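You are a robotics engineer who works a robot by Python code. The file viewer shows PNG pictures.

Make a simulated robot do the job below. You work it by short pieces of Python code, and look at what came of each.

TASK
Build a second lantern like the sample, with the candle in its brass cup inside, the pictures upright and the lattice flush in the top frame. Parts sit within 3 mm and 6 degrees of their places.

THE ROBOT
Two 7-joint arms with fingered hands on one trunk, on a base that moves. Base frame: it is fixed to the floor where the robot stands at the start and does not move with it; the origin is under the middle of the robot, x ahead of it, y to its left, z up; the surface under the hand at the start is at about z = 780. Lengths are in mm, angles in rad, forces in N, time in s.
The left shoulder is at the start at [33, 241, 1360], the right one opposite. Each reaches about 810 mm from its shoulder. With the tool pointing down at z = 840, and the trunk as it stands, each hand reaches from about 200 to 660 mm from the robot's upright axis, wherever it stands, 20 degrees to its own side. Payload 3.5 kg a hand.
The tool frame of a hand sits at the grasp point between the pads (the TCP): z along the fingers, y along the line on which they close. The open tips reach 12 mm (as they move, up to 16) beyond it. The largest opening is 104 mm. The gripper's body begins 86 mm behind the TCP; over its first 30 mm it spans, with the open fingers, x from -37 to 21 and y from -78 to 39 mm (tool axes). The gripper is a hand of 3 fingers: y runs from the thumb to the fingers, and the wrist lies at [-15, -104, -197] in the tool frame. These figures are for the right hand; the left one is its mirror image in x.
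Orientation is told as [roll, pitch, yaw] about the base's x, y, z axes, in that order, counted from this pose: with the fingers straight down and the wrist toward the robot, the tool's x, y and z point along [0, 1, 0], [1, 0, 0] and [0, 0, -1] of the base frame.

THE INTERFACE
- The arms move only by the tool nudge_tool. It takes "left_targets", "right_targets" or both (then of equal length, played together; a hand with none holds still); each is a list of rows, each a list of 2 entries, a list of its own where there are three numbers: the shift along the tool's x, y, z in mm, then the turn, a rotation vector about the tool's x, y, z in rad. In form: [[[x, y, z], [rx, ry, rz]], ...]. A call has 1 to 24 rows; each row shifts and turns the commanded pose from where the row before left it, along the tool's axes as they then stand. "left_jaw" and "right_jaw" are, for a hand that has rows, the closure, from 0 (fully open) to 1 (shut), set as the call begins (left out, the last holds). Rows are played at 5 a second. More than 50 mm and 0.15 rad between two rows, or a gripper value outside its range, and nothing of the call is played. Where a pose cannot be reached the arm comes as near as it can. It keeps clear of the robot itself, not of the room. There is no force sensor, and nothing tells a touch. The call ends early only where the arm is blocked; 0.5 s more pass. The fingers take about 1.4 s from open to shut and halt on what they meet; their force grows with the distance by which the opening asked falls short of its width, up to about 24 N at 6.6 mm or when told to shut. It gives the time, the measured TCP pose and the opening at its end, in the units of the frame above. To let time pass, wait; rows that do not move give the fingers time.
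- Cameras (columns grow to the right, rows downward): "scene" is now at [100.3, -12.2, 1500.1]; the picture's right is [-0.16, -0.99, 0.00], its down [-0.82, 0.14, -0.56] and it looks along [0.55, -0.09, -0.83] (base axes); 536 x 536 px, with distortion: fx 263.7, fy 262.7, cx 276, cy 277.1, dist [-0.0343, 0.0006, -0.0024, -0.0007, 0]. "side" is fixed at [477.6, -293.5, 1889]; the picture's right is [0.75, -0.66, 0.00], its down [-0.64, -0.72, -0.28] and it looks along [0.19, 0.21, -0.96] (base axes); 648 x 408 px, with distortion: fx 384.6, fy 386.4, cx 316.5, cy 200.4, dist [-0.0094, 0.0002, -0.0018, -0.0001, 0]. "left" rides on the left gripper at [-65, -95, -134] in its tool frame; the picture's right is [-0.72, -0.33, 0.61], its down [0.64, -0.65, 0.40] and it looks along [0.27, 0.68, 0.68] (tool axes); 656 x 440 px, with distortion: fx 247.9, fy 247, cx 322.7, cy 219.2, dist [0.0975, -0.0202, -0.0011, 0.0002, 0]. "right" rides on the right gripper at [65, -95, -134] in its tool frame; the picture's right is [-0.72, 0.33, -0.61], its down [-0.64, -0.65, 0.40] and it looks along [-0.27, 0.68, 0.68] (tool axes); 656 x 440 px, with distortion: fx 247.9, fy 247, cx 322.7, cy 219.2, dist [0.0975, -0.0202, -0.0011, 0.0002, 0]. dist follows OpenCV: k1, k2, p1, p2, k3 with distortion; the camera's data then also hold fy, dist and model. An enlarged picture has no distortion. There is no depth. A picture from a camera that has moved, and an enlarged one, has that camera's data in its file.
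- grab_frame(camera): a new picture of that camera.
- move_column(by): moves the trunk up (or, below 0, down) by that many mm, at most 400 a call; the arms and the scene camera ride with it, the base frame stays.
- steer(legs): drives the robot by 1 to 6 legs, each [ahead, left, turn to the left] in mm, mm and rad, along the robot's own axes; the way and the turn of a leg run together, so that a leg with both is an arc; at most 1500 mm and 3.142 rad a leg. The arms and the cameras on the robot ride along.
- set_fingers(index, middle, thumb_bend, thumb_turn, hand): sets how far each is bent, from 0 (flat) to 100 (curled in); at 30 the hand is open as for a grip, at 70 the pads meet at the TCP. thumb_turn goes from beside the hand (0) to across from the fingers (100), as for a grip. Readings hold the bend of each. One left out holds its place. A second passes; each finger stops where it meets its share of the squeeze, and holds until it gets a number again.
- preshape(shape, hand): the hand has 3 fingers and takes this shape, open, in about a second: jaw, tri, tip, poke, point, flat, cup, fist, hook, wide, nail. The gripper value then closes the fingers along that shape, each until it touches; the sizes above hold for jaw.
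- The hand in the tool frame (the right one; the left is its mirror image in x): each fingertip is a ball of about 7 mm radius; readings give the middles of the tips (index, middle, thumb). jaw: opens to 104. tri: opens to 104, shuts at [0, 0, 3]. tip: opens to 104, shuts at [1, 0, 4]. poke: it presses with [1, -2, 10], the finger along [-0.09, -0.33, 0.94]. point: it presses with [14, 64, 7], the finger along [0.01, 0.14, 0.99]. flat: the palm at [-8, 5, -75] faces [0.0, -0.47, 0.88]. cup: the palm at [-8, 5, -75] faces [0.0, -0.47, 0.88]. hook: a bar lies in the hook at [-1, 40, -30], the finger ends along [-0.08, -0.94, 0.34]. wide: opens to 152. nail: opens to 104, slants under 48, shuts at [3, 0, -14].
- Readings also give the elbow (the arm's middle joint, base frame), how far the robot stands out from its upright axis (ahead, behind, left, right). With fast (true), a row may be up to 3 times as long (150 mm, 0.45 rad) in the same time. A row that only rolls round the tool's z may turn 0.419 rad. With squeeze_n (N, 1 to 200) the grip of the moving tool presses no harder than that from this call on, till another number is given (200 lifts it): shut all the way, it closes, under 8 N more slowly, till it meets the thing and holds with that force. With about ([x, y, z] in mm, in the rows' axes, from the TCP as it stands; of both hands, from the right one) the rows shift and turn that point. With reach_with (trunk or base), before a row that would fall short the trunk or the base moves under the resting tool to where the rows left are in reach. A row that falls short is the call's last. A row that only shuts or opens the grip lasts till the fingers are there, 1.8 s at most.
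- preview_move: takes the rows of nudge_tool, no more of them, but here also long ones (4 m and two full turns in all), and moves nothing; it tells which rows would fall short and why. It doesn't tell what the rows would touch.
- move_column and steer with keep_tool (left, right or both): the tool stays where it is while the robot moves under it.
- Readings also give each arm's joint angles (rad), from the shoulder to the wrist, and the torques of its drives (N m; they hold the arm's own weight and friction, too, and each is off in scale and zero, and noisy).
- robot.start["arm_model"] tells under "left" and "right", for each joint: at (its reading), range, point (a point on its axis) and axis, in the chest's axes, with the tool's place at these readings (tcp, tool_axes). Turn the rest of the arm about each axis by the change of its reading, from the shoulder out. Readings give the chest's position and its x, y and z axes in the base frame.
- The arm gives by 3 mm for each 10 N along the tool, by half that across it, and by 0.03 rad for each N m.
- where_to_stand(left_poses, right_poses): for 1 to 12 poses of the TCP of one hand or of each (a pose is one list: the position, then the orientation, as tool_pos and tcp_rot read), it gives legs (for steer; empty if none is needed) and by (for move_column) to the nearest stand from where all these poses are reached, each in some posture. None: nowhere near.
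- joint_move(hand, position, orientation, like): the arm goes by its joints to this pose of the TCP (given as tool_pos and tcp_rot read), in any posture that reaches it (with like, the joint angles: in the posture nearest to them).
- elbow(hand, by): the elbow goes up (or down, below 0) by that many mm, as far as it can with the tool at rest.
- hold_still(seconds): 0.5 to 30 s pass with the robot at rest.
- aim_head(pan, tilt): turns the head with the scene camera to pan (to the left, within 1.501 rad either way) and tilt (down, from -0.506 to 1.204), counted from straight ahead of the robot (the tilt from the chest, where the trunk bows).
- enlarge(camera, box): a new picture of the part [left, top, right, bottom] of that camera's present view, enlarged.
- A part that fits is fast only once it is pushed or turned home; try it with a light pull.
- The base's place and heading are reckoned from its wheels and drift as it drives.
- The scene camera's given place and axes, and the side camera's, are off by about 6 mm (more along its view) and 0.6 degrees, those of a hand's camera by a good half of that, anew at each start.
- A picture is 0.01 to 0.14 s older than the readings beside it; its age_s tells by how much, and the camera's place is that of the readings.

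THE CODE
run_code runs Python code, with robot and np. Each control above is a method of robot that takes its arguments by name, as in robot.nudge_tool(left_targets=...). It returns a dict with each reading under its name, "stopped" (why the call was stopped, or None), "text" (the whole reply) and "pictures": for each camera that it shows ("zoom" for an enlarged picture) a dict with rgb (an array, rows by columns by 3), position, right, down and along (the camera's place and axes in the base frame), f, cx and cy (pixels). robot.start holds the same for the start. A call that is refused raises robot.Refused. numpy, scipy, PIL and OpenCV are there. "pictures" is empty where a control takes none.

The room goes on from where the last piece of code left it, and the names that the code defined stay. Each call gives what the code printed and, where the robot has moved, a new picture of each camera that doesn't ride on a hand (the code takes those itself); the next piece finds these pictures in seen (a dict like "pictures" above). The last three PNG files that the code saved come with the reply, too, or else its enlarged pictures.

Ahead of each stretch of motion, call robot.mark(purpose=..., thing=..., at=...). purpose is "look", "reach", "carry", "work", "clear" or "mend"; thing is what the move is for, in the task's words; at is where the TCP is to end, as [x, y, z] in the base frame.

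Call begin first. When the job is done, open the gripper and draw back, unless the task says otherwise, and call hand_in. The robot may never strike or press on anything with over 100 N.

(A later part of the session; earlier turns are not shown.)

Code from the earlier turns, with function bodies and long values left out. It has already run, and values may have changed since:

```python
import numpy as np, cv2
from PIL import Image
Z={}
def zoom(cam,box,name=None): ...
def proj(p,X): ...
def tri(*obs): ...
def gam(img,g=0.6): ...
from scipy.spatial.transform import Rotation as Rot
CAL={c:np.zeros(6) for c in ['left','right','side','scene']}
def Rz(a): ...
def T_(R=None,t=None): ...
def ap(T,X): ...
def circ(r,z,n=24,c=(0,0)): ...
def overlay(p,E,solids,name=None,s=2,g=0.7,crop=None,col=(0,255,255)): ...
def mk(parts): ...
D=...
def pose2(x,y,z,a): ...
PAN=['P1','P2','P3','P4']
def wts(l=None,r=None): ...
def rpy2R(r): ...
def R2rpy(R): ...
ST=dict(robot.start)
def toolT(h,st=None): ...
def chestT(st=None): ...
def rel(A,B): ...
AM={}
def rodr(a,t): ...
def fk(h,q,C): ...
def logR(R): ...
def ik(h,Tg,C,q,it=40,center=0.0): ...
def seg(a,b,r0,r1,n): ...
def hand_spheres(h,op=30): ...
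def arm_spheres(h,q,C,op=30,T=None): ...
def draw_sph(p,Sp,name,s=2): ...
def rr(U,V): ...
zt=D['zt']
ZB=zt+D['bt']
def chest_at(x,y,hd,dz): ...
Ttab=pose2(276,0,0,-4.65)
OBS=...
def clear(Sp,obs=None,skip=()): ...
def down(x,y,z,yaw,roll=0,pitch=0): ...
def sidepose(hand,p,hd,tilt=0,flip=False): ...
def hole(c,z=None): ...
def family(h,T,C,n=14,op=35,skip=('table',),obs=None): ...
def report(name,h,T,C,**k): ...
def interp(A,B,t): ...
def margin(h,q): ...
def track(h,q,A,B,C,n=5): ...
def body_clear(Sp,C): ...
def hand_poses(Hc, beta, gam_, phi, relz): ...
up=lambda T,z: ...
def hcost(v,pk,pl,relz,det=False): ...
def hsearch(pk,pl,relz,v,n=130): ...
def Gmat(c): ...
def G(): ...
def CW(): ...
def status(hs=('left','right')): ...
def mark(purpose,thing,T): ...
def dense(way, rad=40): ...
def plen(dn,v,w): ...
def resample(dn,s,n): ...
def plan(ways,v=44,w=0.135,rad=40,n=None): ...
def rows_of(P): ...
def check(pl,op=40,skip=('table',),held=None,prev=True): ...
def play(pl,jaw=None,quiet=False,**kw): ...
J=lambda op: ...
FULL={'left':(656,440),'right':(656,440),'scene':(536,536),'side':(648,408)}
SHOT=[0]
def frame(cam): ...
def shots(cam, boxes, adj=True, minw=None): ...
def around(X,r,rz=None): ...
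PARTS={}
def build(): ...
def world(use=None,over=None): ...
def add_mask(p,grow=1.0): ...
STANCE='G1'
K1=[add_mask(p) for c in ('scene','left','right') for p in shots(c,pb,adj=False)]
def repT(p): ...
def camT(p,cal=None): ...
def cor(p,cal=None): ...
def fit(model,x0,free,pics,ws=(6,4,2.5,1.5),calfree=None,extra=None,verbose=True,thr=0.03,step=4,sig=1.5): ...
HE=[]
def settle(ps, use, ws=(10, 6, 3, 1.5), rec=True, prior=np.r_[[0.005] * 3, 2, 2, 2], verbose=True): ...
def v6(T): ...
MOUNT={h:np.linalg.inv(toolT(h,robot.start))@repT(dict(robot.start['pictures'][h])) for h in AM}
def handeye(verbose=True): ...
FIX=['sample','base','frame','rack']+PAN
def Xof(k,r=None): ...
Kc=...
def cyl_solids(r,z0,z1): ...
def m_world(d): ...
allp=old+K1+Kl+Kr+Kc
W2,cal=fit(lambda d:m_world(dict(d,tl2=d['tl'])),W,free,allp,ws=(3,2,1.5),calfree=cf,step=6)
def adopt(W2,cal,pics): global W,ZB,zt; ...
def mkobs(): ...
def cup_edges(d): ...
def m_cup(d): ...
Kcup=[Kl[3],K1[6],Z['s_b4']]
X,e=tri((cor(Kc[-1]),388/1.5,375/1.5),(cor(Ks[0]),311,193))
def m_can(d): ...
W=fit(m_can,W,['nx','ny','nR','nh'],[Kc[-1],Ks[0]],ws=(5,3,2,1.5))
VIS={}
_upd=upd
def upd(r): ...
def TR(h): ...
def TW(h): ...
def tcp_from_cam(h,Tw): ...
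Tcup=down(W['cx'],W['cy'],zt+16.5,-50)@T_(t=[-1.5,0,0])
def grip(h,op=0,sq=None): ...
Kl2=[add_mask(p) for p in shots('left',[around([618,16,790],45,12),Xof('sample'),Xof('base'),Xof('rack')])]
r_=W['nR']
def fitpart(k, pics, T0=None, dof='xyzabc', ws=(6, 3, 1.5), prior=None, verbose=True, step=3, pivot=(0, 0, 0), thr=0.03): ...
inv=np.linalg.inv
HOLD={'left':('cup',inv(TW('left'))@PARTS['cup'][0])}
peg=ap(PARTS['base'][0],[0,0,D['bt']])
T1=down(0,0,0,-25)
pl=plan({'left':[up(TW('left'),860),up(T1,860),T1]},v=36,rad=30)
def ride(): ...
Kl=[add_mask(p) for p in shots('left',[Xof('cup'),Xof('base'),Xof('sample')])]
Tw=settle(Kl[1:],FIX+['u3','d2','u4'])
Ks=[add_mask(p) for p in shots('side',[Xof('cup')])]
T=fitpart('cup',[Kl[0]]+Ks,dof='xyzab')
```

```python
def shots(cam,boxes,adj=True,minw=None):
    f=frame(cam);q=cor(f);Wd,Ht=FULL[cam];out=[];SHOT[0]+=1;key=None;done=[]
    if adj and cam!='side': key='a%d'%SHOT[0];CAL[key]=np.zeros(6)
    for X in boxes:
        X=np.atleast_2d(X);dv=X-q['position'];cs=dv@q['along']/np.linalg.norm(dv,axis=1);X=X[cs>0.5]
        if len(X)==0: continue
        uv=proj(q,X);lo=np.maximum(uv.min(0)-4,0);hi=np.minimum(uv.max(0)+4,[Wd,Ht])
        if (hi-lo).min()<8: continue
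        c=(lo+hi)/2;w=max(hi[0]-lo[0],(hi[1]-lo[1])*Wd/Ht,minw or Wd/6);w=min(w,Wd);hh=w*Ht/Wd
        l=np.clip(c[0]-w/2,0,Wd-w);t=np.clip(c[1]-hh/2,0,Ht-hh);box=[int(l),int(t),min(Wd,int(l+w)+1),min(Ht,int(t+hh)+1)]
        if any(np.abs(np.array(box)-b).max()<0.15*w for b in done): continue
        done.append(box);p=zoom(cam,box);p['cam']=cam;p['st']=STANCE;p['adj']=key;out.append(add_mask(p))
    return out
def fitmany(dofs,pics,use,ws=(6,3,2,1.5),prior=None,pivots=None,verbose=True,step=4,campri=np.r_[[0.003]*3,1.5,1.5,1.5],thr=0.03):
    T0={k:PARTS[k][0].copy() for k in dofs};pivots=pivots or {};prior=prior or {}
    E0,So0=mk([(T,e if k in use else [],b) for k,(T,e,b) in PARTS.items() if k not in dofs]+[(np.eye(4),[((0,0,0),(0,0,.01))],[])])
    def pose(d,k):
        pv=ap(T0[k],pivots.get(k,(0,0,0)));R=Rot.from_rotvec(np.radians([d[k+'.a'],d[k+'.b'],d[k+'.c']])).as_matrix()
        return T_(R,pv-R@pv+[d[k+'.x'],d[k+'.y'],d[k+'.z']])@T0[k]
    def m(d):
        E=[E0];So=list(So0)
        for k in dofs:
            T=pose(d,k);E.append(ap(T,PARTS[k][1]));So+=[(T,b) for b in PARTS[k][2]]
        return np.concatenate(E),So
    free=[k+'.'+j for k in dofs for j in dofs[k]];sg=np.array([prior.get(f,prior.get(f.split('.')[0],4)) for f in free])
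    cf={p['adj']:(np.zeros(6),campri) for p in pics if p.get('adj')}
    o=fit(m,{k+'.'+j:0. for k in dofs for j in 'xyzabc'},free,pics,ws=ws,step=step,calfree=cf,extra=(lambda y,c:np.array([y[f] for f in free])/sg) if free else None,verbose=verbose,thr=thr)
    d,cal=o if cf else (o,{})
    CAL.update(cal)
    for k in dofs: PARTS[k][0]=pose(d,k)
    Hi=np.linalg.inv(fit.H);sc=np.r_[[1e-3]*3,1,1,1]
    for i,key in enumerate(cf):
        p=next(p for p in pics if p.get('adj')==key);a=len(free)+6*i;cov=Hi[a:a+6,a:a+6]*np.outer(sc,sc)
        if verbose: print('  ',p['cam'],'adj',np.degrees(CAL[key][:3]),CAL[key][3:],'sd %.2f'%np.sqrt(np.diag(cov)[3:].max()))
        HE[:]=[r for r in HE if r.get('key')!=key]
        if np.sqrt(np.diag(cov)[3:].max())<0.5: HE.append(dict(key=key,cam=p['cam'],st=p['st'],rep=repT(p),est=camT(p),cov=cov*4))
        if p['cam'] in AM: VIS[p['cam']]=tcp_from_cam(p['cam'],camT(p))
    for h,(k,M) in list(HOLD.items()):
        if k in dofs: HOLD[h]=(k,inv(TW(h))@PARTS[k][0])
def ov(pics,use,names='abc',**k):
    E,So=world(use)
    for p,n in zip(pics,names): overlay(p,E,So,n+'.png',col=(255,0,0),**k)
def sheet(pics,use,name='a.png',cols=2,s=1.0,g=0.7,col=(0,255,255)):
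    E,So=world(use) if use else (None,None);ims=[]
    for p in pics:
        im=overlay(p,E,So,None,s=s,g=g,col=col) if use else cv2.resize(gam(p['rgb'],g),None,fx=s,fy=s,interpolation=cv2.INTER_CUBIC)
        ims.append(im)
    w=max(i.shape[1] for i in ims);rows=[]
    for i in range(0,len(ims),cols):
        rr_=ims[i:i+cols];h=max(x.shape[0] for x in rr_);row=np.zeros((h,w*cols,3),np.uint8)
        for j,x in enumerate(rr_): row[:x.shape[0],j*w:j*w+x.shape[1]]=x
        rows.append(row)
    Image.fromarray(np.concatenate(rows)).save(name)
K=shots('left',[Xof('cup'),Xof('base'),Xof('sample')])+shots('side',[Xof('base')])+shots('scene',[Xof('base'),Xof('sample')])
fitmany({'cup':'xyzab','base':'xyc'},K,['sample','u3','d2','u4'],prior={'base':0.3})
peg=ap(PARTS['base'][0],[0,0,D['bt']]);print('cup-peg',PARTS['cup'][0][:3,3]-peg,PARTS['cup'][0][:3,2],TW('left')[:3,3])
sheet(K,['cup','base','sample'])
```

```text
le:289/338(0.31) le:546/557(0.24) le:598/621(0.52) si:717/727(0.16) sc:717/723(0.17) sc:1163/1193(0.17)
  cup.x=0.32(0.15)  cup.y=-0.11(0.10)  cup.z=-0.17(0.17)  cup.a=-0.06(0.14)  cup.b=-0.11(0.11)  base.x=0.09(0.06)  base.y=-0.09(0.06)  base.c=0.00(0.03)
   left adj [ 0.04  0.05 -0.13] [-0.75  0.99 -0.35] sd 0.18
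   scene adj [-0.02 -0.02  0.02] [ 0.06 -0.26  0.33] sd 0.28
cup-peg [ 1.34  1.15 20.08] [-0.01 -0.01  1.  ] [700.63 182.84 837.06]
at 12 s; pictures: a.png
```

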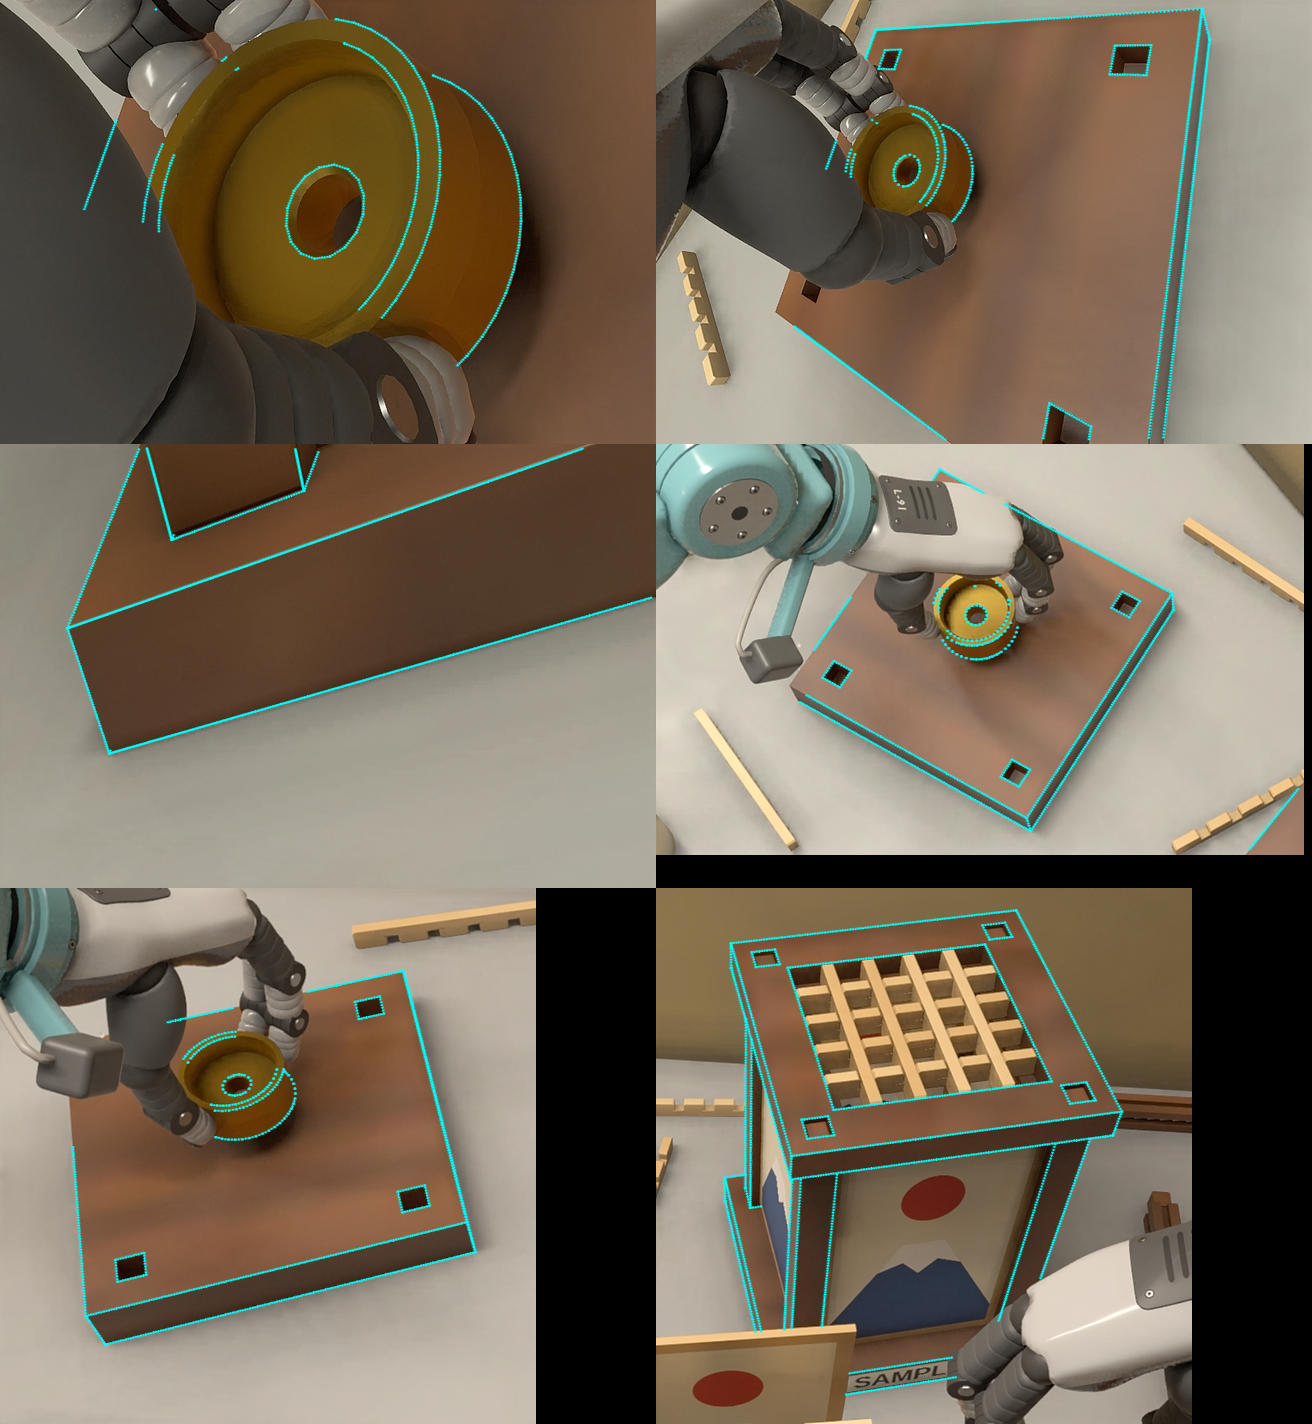

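```python
def shift(T,v): return T_(T[:3,:3],T[:3,3]+np.array(v,float))
def steps(h,Ts,jaw=None,**k): return play({h:[TW(h)]+list(Ts)},jaw=None if jaw is None else {h:jaw},**k)
T=TW('left');e=peg-PARTS['cup'][0][:3,3]
Ts=[shift(T,[e[0],e[1],z]) for z in (-5,-9,-13,-17,-20,-22)]
mark('carry','brass cup',Ts[-1])
tq0=np.array(ST['left_joint torques'])
steps('left',Ts);ride()
print(np.array(ST['left_joint torques'])-tq0,ST['left_fingertips'])
K=shots('left',[Xof('cup'),Xof('base')])+shots('side',[Xof('base')])+shots('scene',[Xof('base'),Xof('sample')])
fitmany({'cup':'xyzab','base':'xyc'},K,['sample','u3','d2','u4'],prior={'base':0.5})
peg=ap(PARTS['base'][0],[0,0,D['bt']]);print('cup-peg',PARTS['cup'][0][:3,3]-peg,PARTS['cup'][0][:3,2],TW('left')[:3,3],Ts[-1][:3,3])
sheet(K[:4],None)
```

```text
left at [697.79 179.58 817.94] [  0.23  -0.34 -25.13] err [-1.49 -2.11  2.88] [ 0.14 -0.08  0.1 ] open 40.0 elb [333.9, 259.1, 1039.8]
[-2.15 -0.24 -0.76 -1.28  0.06 -0.45 -0.06] [[-5.4, 26.8, 4.0], [10.9, 26.9, 4.5], [0.1, -29.6, 3.4]]
  le:61/329(0.56) le:486/534(0.21) si:698/736(0.13) sc:639/691(0.16) sc:1161/1190(0.18)
  cup.x=-1.36(0.32)  cup.y=-0.27(0.20)  cup.z=0.59(0.35)  cup.a=-0.52(0.41)  cup.b=-0.31(0.31)  base.x=-0.05(0.06)  base.y=0.10(0.06)  base.c=-0.02(0.04)
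   left adj [-0.05 -0.04  0.1 ] [0.54 0.65 0.68] sd 0.38
   scene adj [-0.03 -0.03  0.02] [ 0.03 -0.39  0.28] sd 0.28
cup-peg [-2.79 -2.44  1.55] [-0.02 -0.    1.  ] [698.48 181.48 817.1 ] [699.29 181.69 815.06]
at 13 s; pictures: scene, side, a.png
```

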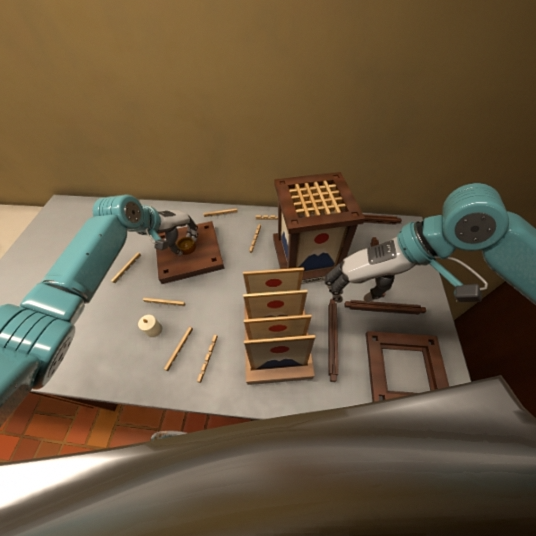

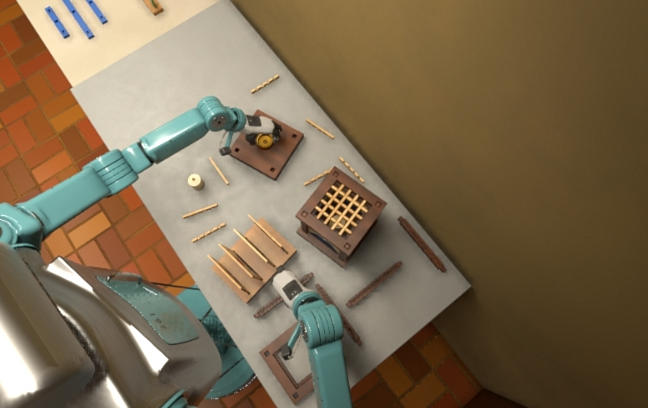

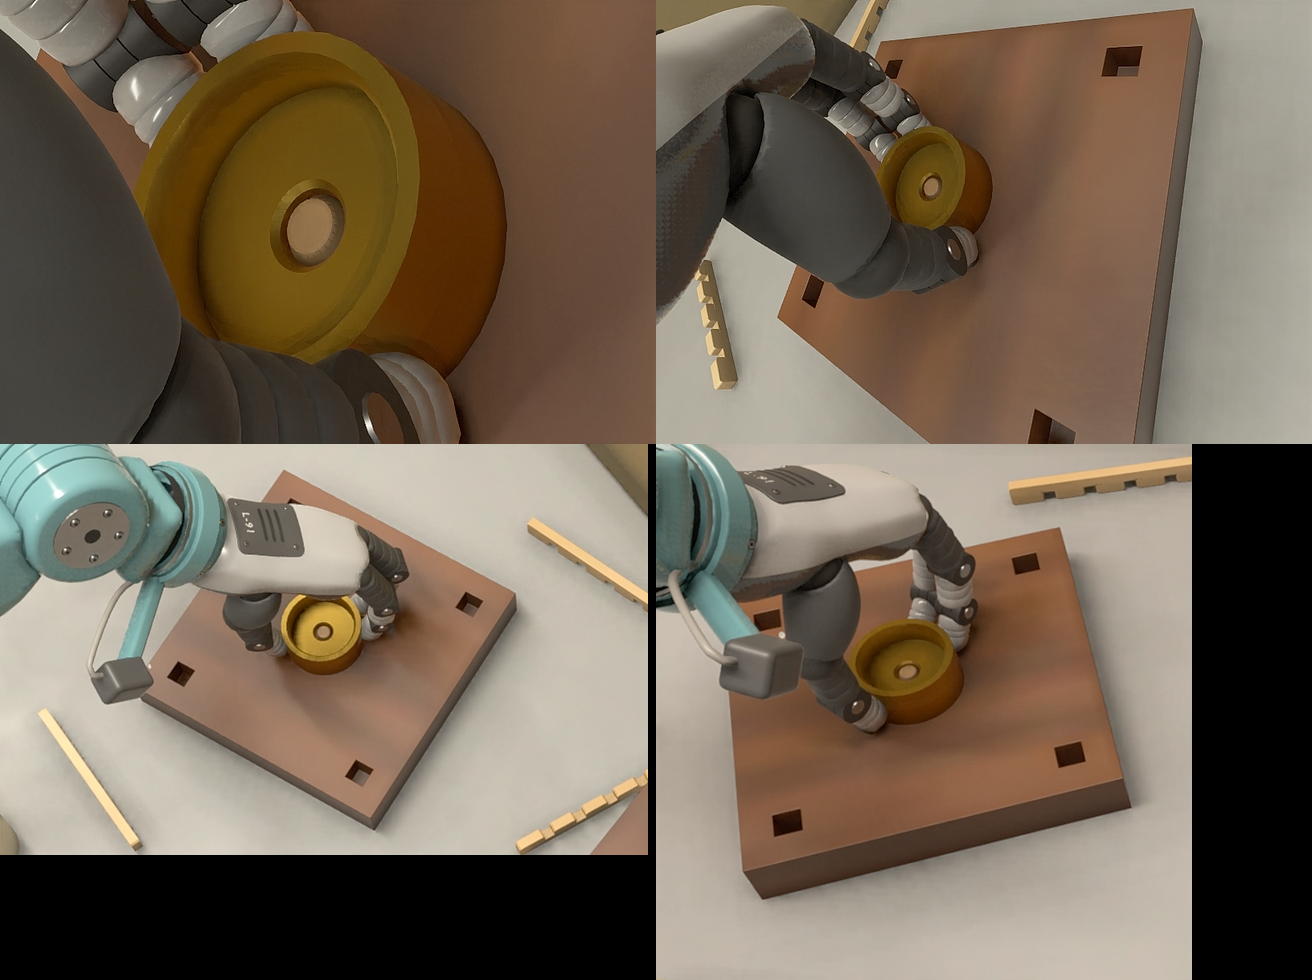

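```python
def observe(dofs,views,use,prior=None,pivots=None,ws=(5,3,2,1.5),verbose=True,pre=True,thr=0.03):
    ride();K=[]
    for cam,boxes in views.items(): K+=shots(cam,[Xof(b) if isinstance(b,str) else b for b in boxes])
    held=[k for k,M in HOLD.values()]
    if pre and any(p['cam']!='side' for p in K):
        fitmany({},[p for p in K if p['cam']!='side'],[u for u in list(use)+list(dofs) if u not in held],ws=(10,5,2.5),verbose=False,step=6);ride()
    fitmany(dofs,K,use,prior=prior,pivots=pivots,ws=ws,verbose=verbose,thr=thr)
    return K
STAT=['sample','u3','d2','u4','u1','d1','d3','d4','u2','rack']
HOLD['left']=('cup',inv(TW('left'))@T_(t=peg))
mark('work','brass cup',TW('left'))
T=TW('left')
steps('left',[shift(T,[0,0,z]) for z in (-2.5,-2.5,0,2.5,4.0)])
print(np.array(ST['left_joint torques'])-tq0)
K=observe({'cup':'xyzab','base':'xyzabc'},{'left':['cup','base','sample'],'side':['base'],'scene':['base','sample']},STAT,prior={'base':1})
Tb=PARTS['base'][0];print('cup in base',(inv(Tb)@PARTS['cup'][0])[:3,3]-[0,0,D['bt']],'base',Tb[:3,3],Tb[:3,2],'tcp',TW('left')[:3,3])
sheet(K[:2],None)
```

```text
left at [698.19 179.28 817.94] [  0.12   0.06 -24.67] err [-0.29 -2.2  -3.16] [-0.14  0.52  0.59] open 40.0 elb [332.2, 256.7, 1039.6]
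[ 0.36 -0.07 -0.2   0.58  0.14 -0.3   0.07]
  le:281/326(0.31) le:538/548(0.22) le:414/429(0.20) si:895/898(0.12) sc:687/690(0.19) sc:1161/1192(0.17)
  cup.x=-1.00(0.15)  cup.y=-0.24(0.08)  cup.z=1.29(0.17)  cup.a=0.12(0.14)  cup.b=-0.29(0.11)  base.x=0.00(0.07)  base.y=-0.15(0.06)  base.z=0.11(0.12)  base.a=-0.11(0.08)  base.b=0.00(0.06)  base.c=0.01(0.03)
   left adj [ 0.03 -0.02 -0.1 ] [0.42 1.92 0.41] sd 0.14
   scene adj [-0.01 -0.03  0.02] [ 0.02 -0.05  0.2 ] sd 0.28
cup in base [-0.87 -0.23  0.91] base [699.58 182.62 779.05] [0. 0. 1.] tcp [698.94 181.02 816.89]
at 15 s; pictures: scene, side, a.png
```

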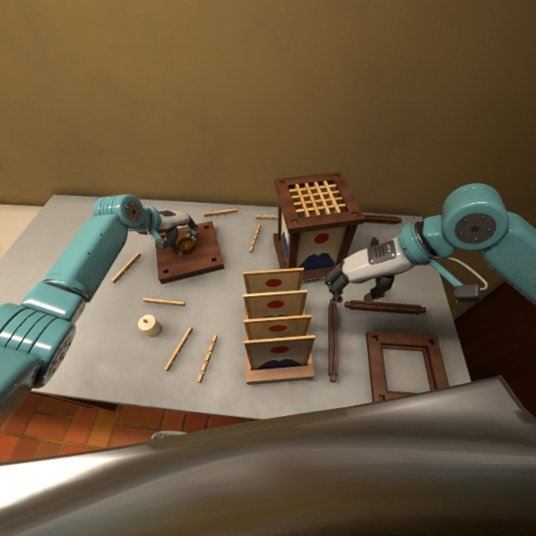

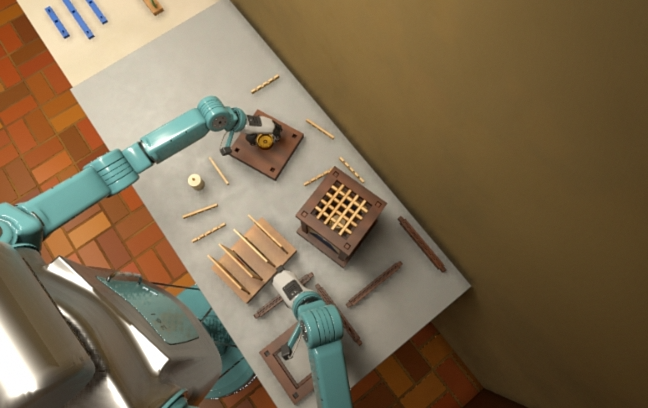

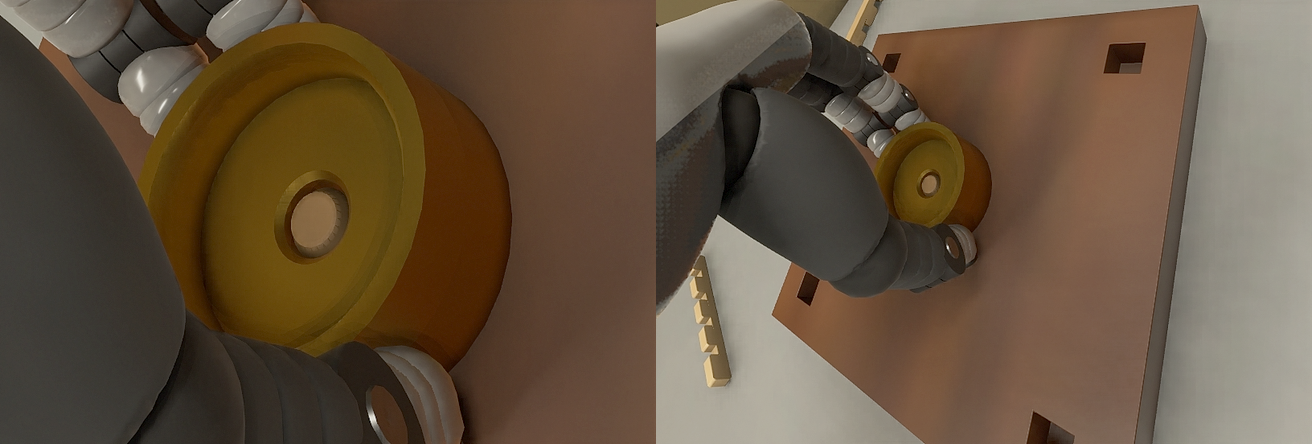

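```python
T=TW('left')
steps('left',[shift(T,[0,0,2.5])])
print(np.array(ST['left_joint torques'])-tq0)
K=observe({'cup':'xyzab','base':'xyzabc'},{'left':['cup','base','sample'],'side':['base'],'scene':['base','sample']},STAT,prior={'base':1})
Tb=PARTS['base'][0];print('cup in base',(inv(Tb)@PARTS['cup'][0])[:3,3]-[0,0,D['bt']],'base',Tb[:3,3],Tb[:3,2],'tcp',TW('left')[:3,3])
sheet(K[:2],None)
```

```text
left at [698.49 180.18 819.24] [  0.12   0.06 -24.67] err [-0.44 -0.85 -0.15] [0.13 0.04 0.08] open 39.9 elb [334.3, 260.4, 1040.2]
[ 0.52  0.12  0.1   0.32  0.11 -0.16  0.01]
  le:272/320(0.30) le:538/551(0.23) le:405/409(0.25) si:892/897(0.12) sc:687/690(0.18) sc:1160/1191(0.17)
  cup.x=-0.03(0.15)  cup.y=-0.11(0.10)  cup.z=-0.16(0.18)  cup.a=0.11(0.15)  cup.b=-0.27(0.11)  base.x=0.01(0.07)  base.y=0.00(0.06)  base.z=-0.05(0.13)  base.a=-0.02(0.08)  base.b=0.00(0.06)  base.c=-0.01(0.03)
   left adj [ 0.07 -0.04 -0.02] [0.46 0.87 0.17] sd 0.20
   scene adj [-0.02 -0.02  0.02] [-0.04 -0.22  0.26] sd 0.28
cup in base [-0.89 -0.12  3.69] base [699.59 182.62 779.01] [0. 0. 1.] tcp [698.95 181.23 819.76]
at 15 s; pictures: scene, side, a.png
```

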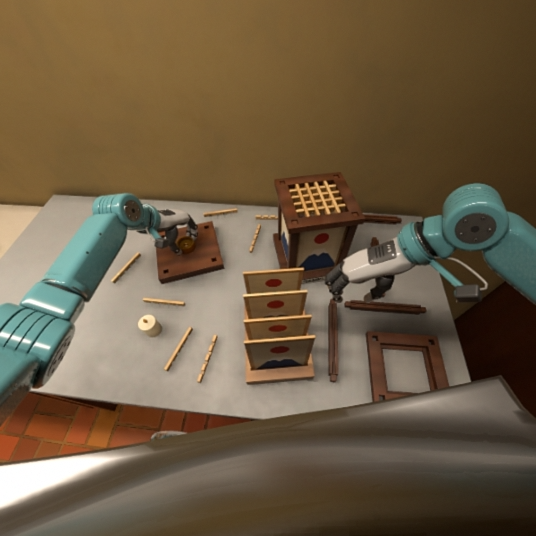

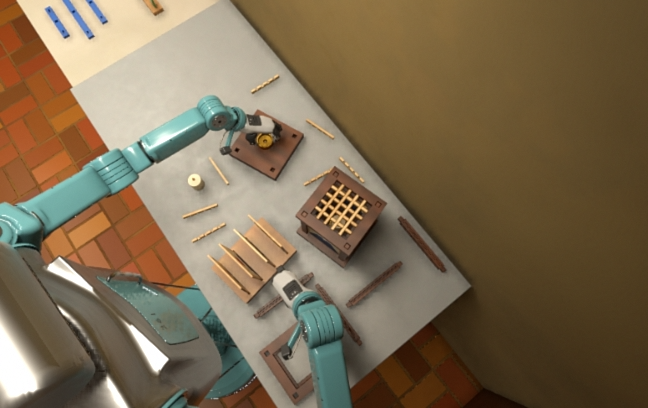

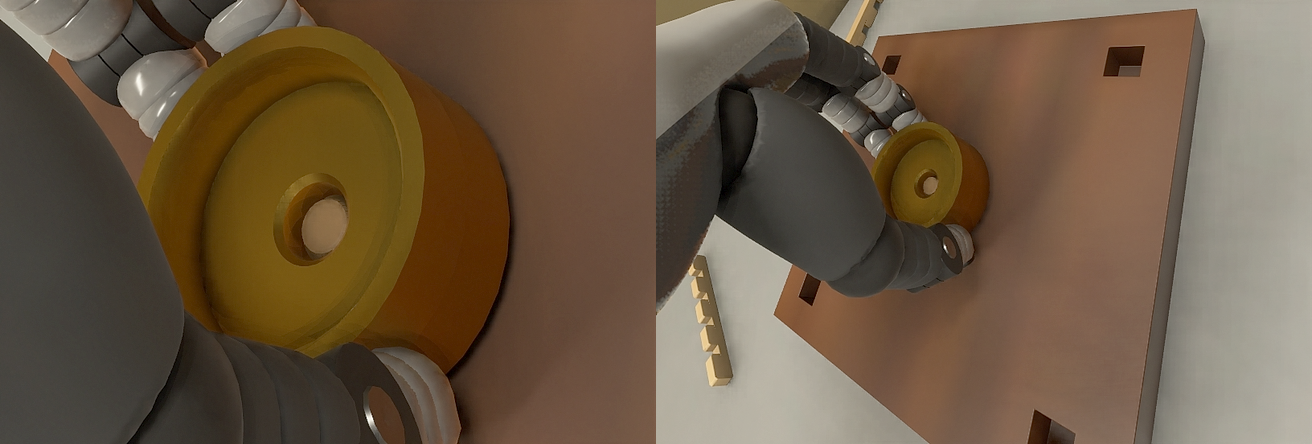

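```python
T=TW('left')
mark('carry','brass cup',shift(T,[0.6,0,-4]))
steps('left',[shift(T,[0.6,0.1,z]) for z in (-3.5,-6.5,-7.5,-4.2)])
Tcan=down(W['nx'],W['ny'],zt+33,-25)@T_(t=[-1.5,0,0])
mark('clear','brass cup',up(T,870))
grip('left',62);HOLD.clear();PARTS['cup'][0]=PARTS['base'][0]@T_(t=[0,0,D['bt']])
OBS['candle']=(PARTS['candle'][0],(-19,19,-19,19,0,63));OBS['cup']=(PARTS['cup'][0],(-24,24,-24,24,0,21))
T=TW('left')
pl=plan({'left':[up(T,885),up(Tcan,885),Tcan]},rad=45)
check(pl,op=62,skip=('table','candle','cup'))
mark('reach','candle',Tcan)
play(pl)
K=observe({'candle':'xy'},{'left':['candle','base','rack',Xof('d3')],'side':['base','candle'],'scene':['base','sample']},STAT+['base','cup']+PAN)
print(inv(TW('left'))@PARTS['candle'][0]);sheet(K[:4],['candle','base','cup'])
```

```text
left at [698.99 178.78 816.34] [  0.12  -0.06 -24.67] err [-0.55 -2.55  0.78] [ 0.04 -0.12  0.07] open 38.9 elb [333.7, 257.4, 1041.3]
left opening 45.8 tips [[-5.5, 31.0, 3.0], [11.2, 31.1, 4.3], [-0.5, -28.1, 2.8]] bend [52.0, 52.0, 53.0, 100.0] t 18.5
left 10 rows; clear (20.7, 'base', 15, 0) held - ikerr 0.0 margin 0.38 elbow z 1017 [ 0.14  0.83 -0.43  2.02  0.75 -0.97  0.  ]
every row is in reach
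left at [463.3  222.07 811.64] [  0.23   0.11 -25.13] err [ 1.33  0.41 -0.3 ] [ 0.26  0.01 -0.13] open 60.4 elb [112.6, 374.2, 1012.9]
  le:229/315(0.47) le:512/543(0.18) le:650/656(0.21) le:252/323(0.30) si:1176/1183(0.13) si:528/535(0.28) sc:922/931(0.25) sc:1279/1314(0.16)
  candle.x=-0.12(0.05)  candle.y=-0.10(0.07)
   left adj [0.03 0.07 0.01] [0.16 0.79 0.26] sd 0.10
   scene adj [-0.01 -0.02  0.01] [-0.09 -0.09  0.37] sd 0.22
[[ 0.43  0.9   0.   -0.03]
 [ 0.9  -0.43 -0.    0.72]
 [-0.    0.   -1.   32.65]
 [ 0.    0.    0.    1.  ]]
at 21 s; pictures: scene, side, a.png
```

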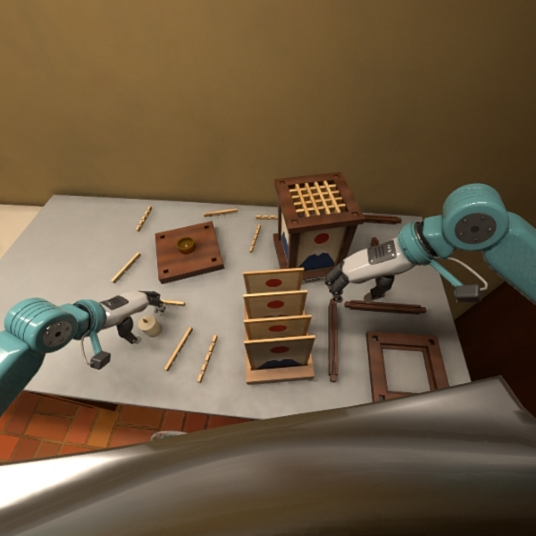

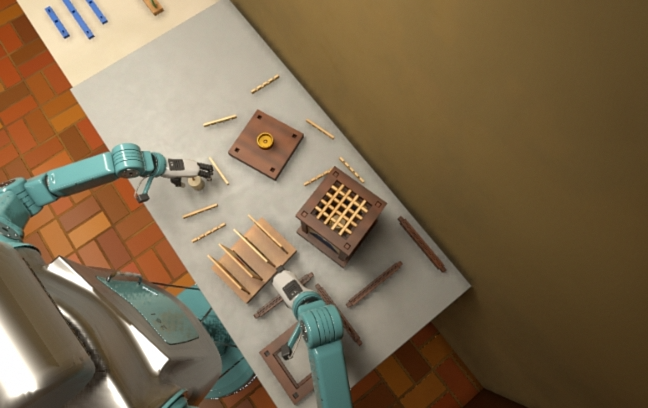

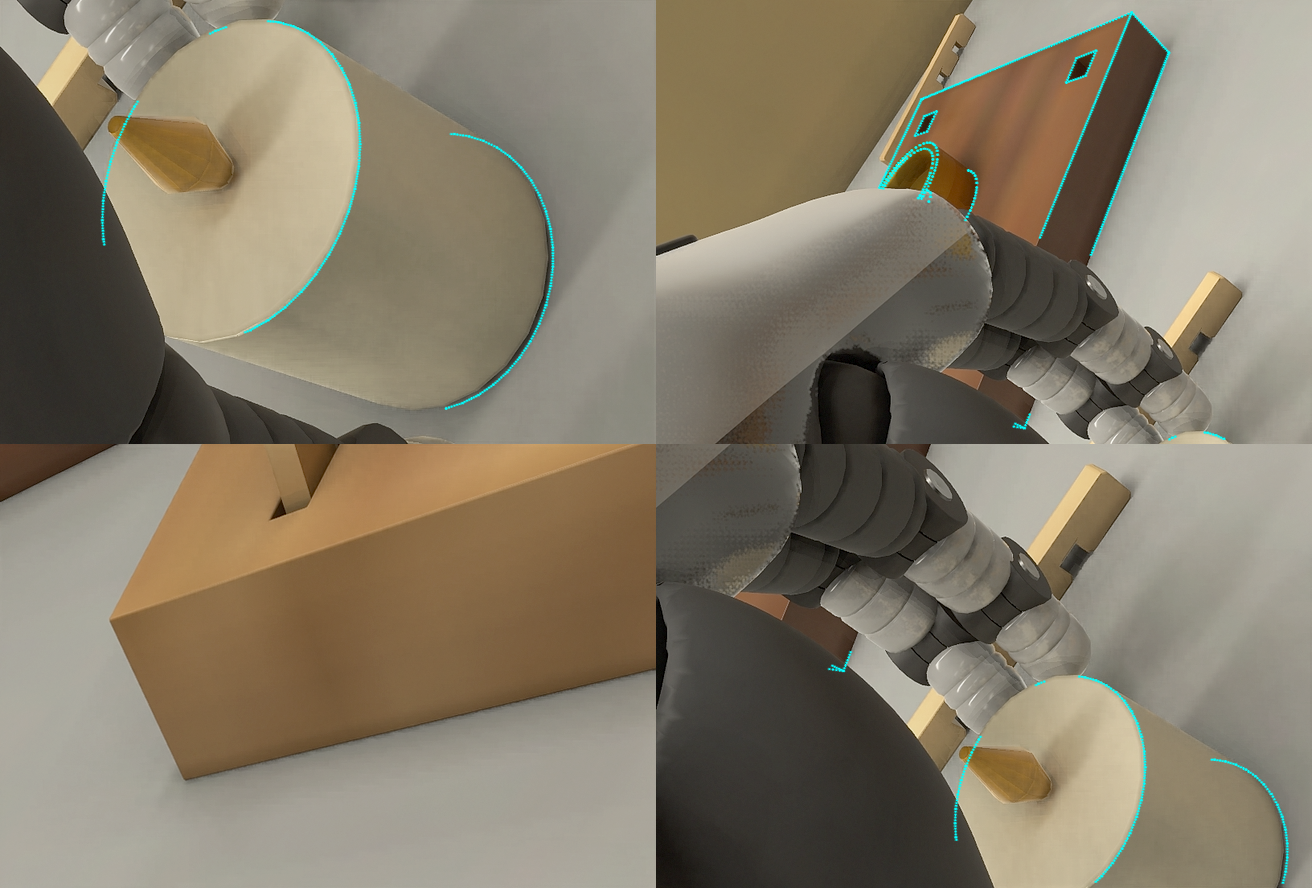

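```python
Tv=TW('left');grip('left',0,14)
HOLD['left']=('candle',inv(Tv)@PARTS['candle'][0]);VIS['left']=Tv
cupc=ap(PARTS['cup'][0],[0,0,W['cf']])
T1=down(0,0,0,-25);T1[:3,3]=cupc+[0,0,18]-T1[:3,:3]@HOLD['left'][1][:3,3]
pl=plan({'left':[up(Tv,885),up(T1,885),T1]},rad=35)
OBS.pop('candle');check(pl,op=38,held={'left':seg((0,0,15),(0,0,15),26,26,1)})
mark('carry','candle',T1)
play(pl)
K=observe({'candle':'xyzab','cup':'xy'},{'left':['candle','cup','base','sample'],'side':['base'],'scene':['base','sample']},STAT+['base'],prior={'cup':0.7})
print('cup',PARTS['cup'][0][:3,3]-ap(PARTS['base'][0],[0,0,D['bt']]),'candle-cup',PARTS['candle'][0][:3,3]-ap(PARTS['cup'][0],[0,0,W['cf']]),PARTS['candle'][0][:3,2]);sheet(K,['candle','base','cup'])
```

```text
left opening 34.8 tips [[-5.9, 25.5, 3.7], [11.0, 20.4, 4.1], [-0.5, -28.3, 3.3]] bend [57.0, 60.0, 55.0, 100.0] t 22.7
left 9 rows; clear (29.1, 'cup', 15, 8) held (-0.9, 'cup', 0, 8) ikerr 0.0 margin 0.37 elbow z 1017 [ 0.94  0.31 -0.63  1.08  0.82 -1.07 -0.28]
every row is in reach
left at [698.2  182.98 865.14] [ -0.17   0.11 -25.24] err [-0.75 -0.05  1.41] [-0.11  0.18 -0.24] open 28.7 elb [334.7, 273.8, 1049.2]
  le:315/376(0.29) le:456/531(0.36) le:664/669(0.24) le:745/760(0.16) si:935/942(0.12) sc:796/800(0.21) sc:1163/1195(0.17)
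  candle.x=-1.20(0.15)  candle.y=0.56(0.07)  candle.z=1.34(0.28)  candle.a=0.58(0.11)  candle.b=0.30(0.11)  cup.x=0.30(0.05)  cup.y=-0.30(0.05)
   left adj [ 0.01 -0.01 -0.03] [-0.01  0.39  1.09] sd 0.13
   scene adj [-0.02 -0.02  0.01] [-0.08 -0.26  0.32] sd 0.27
cup [ 0.3 -0.3  0. ] candle-cup [-1.82  2.15 20.72] [ 0. -0.  1.]
at 25 s; pictures: scene, side, a.png
```

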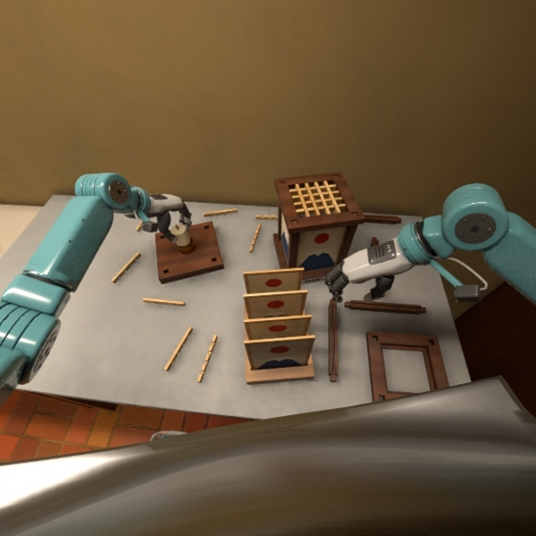

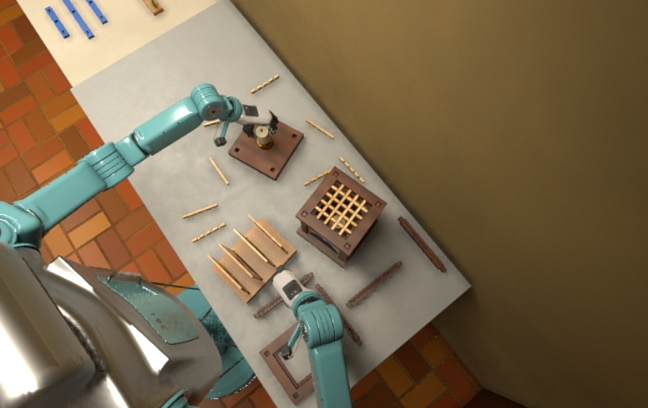

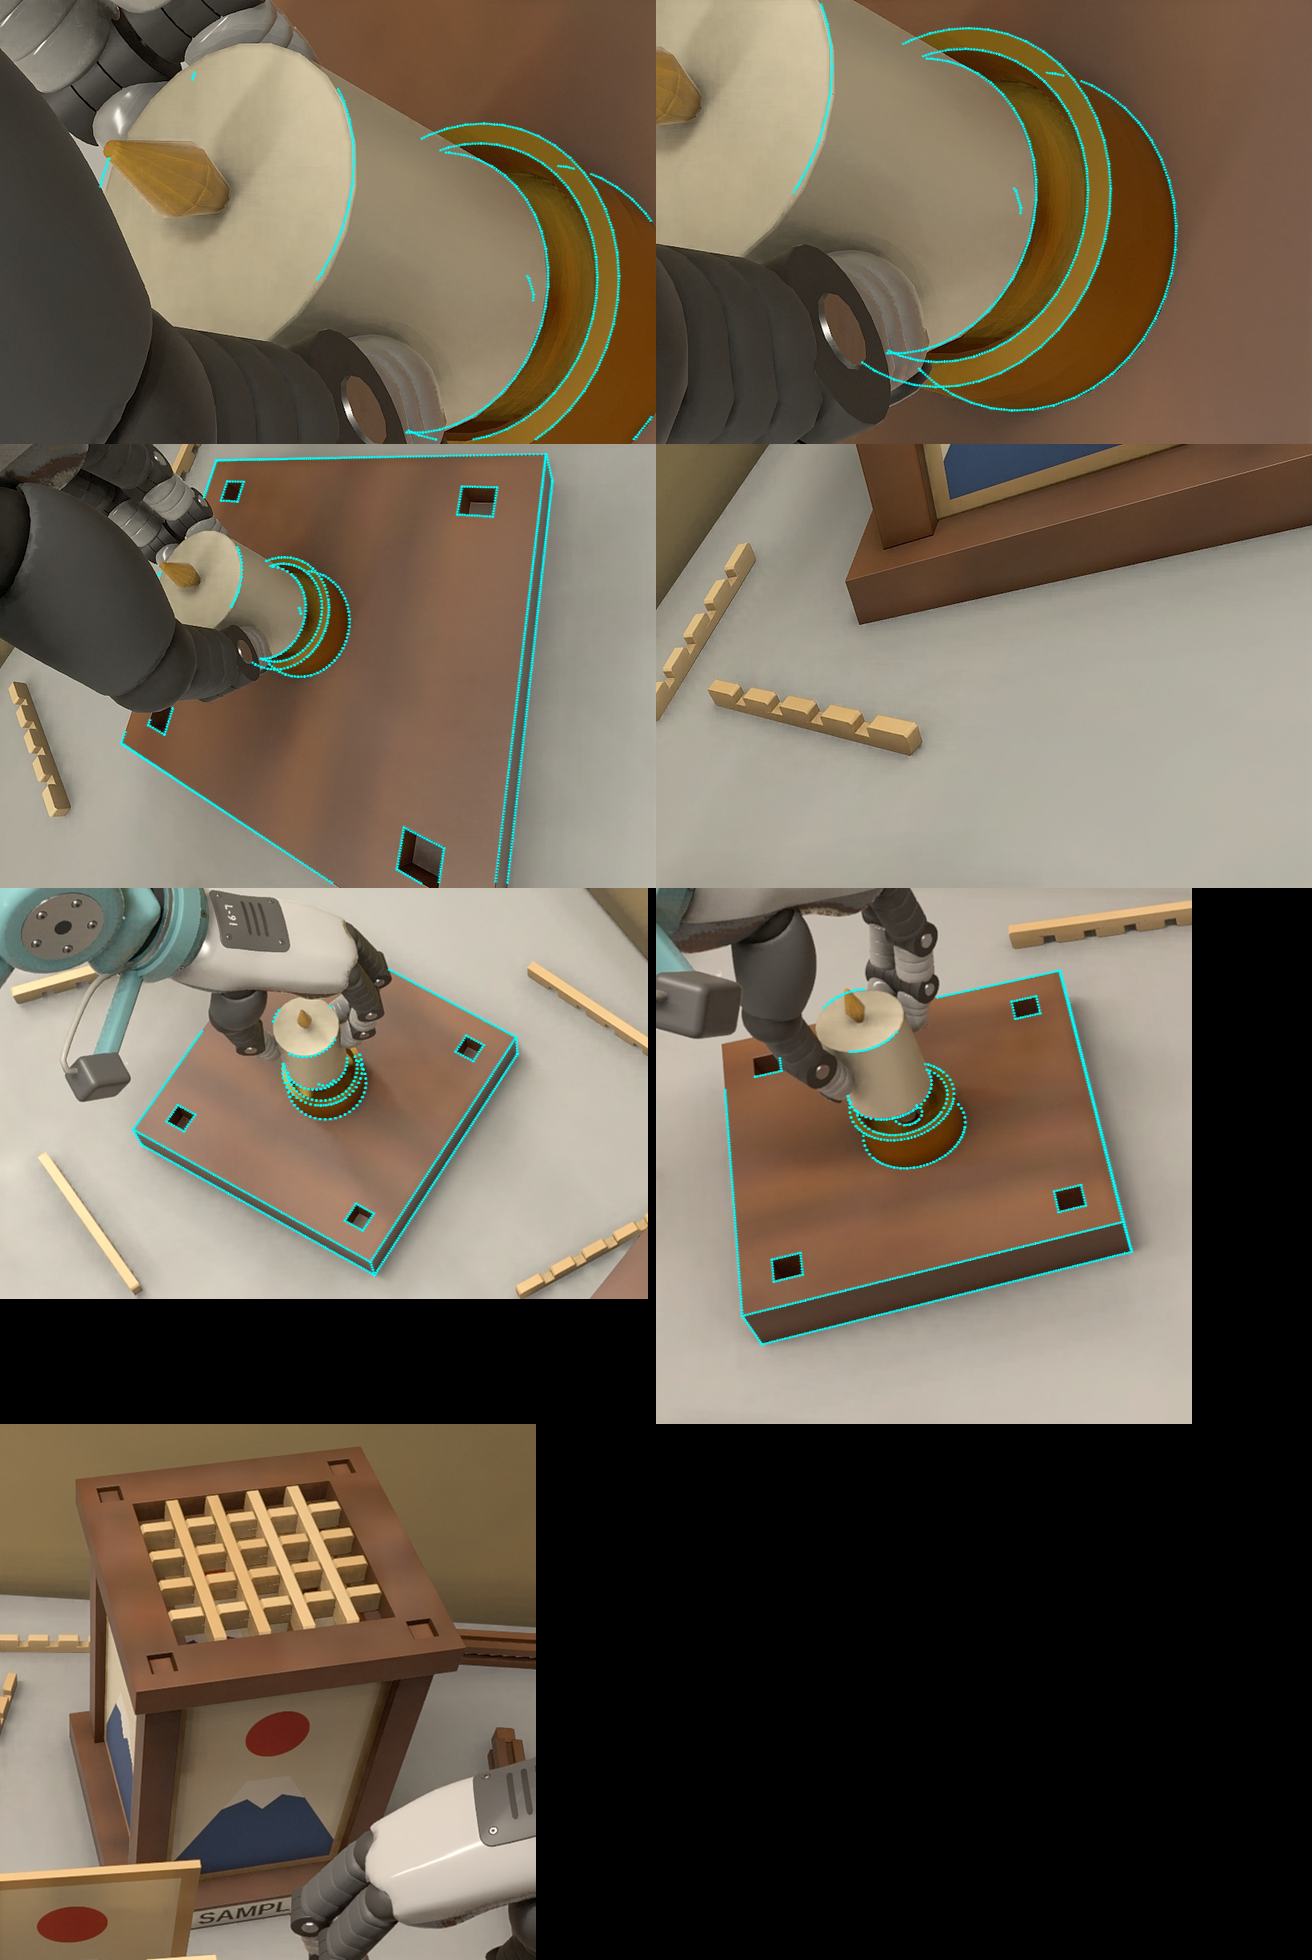

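```python
print(ST['left_fingertips'],ST['left_bend'],HOLD['left'][1][:3,3])
T=TW('left');e=ap(PARTS['cup'][0],[0,0,W['cf']])-PARTS['candle'][0][:3,3]
Ts=[shift(T,[e[0],e[1],z]) for z in (-5,-9,-13,-17,-20.5,-22.5)]
mark('carry','candle',Ts[-1]);tq0=np.array(ST['left_joint torques'])
steps('left',Ts);print(np.array(ST['left_joint torques'])-tq0,ST['left_fingertips'])
K=observe({'candle':'xyzab'},{'left':['candle','base','sample'],'side':['base'],'scene':['base','sample']},STAT+['base','cup'])
print('candle-cup',PARTS['candle'][0][:3,3]-ap(PARTS['cup'][0],[0,0,W['cf']]),PARTS['candle'][0][:3,2],TW('left')[:3,3],Ts[-1][:3,3]);sheet([K[0],K[4]],None)
```

```text
[[-5.8, 21.6, 2.9], [11.8, 19.5, 3.8], [-0.2, -24.6, 2.6]] [59.0, 60.0, 57.0, 100.0] [ 0.18 -0.85 31.65]
left at [702.09 178.67 846.54] [ -0.06  -0.34 -25.13] err [ 1.49 -3.36  3.59] [ 0.11 -0.34  0.13] open 29.3 elb [334.4, 265.9, 1044.6]
[-3.17 -1.73 -1.68 -2.54 -0.03 -0.23 -0.14] [[-5.9, 21.2, 4.4], [11.2, 19.1, 4.6], [-0.2, -24.6, 2.6]]
  le:312/400(0.33) le:628/646(0.26) le:686/700(0.48) si:902/912(0.12) sc:741/769(0.20) sc:1155/1188(0.18)
  candle.x=-0.65(0.16)  candle.y=-0.03(0.10)  candle.z=-0.09(0.25)  candle.a=-0.59(0.16)  candle.b=0.22(0.13)
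   left adj [ 0.09 -0.05 -0.04] [ 1.24  0.39 -0.98] sd 0.08
   scene adj [-0.02 -0.02  0.01] [-0.03 -0.17  0.24] sd 0.27
candle-cup [ 0.21 -1.45  1.44] [-0.    0.01  1.  ] [701.14 180.64 846.27] [700.6  182.03 842.95]
at 26 s; pictures: scene, side, a.png
```

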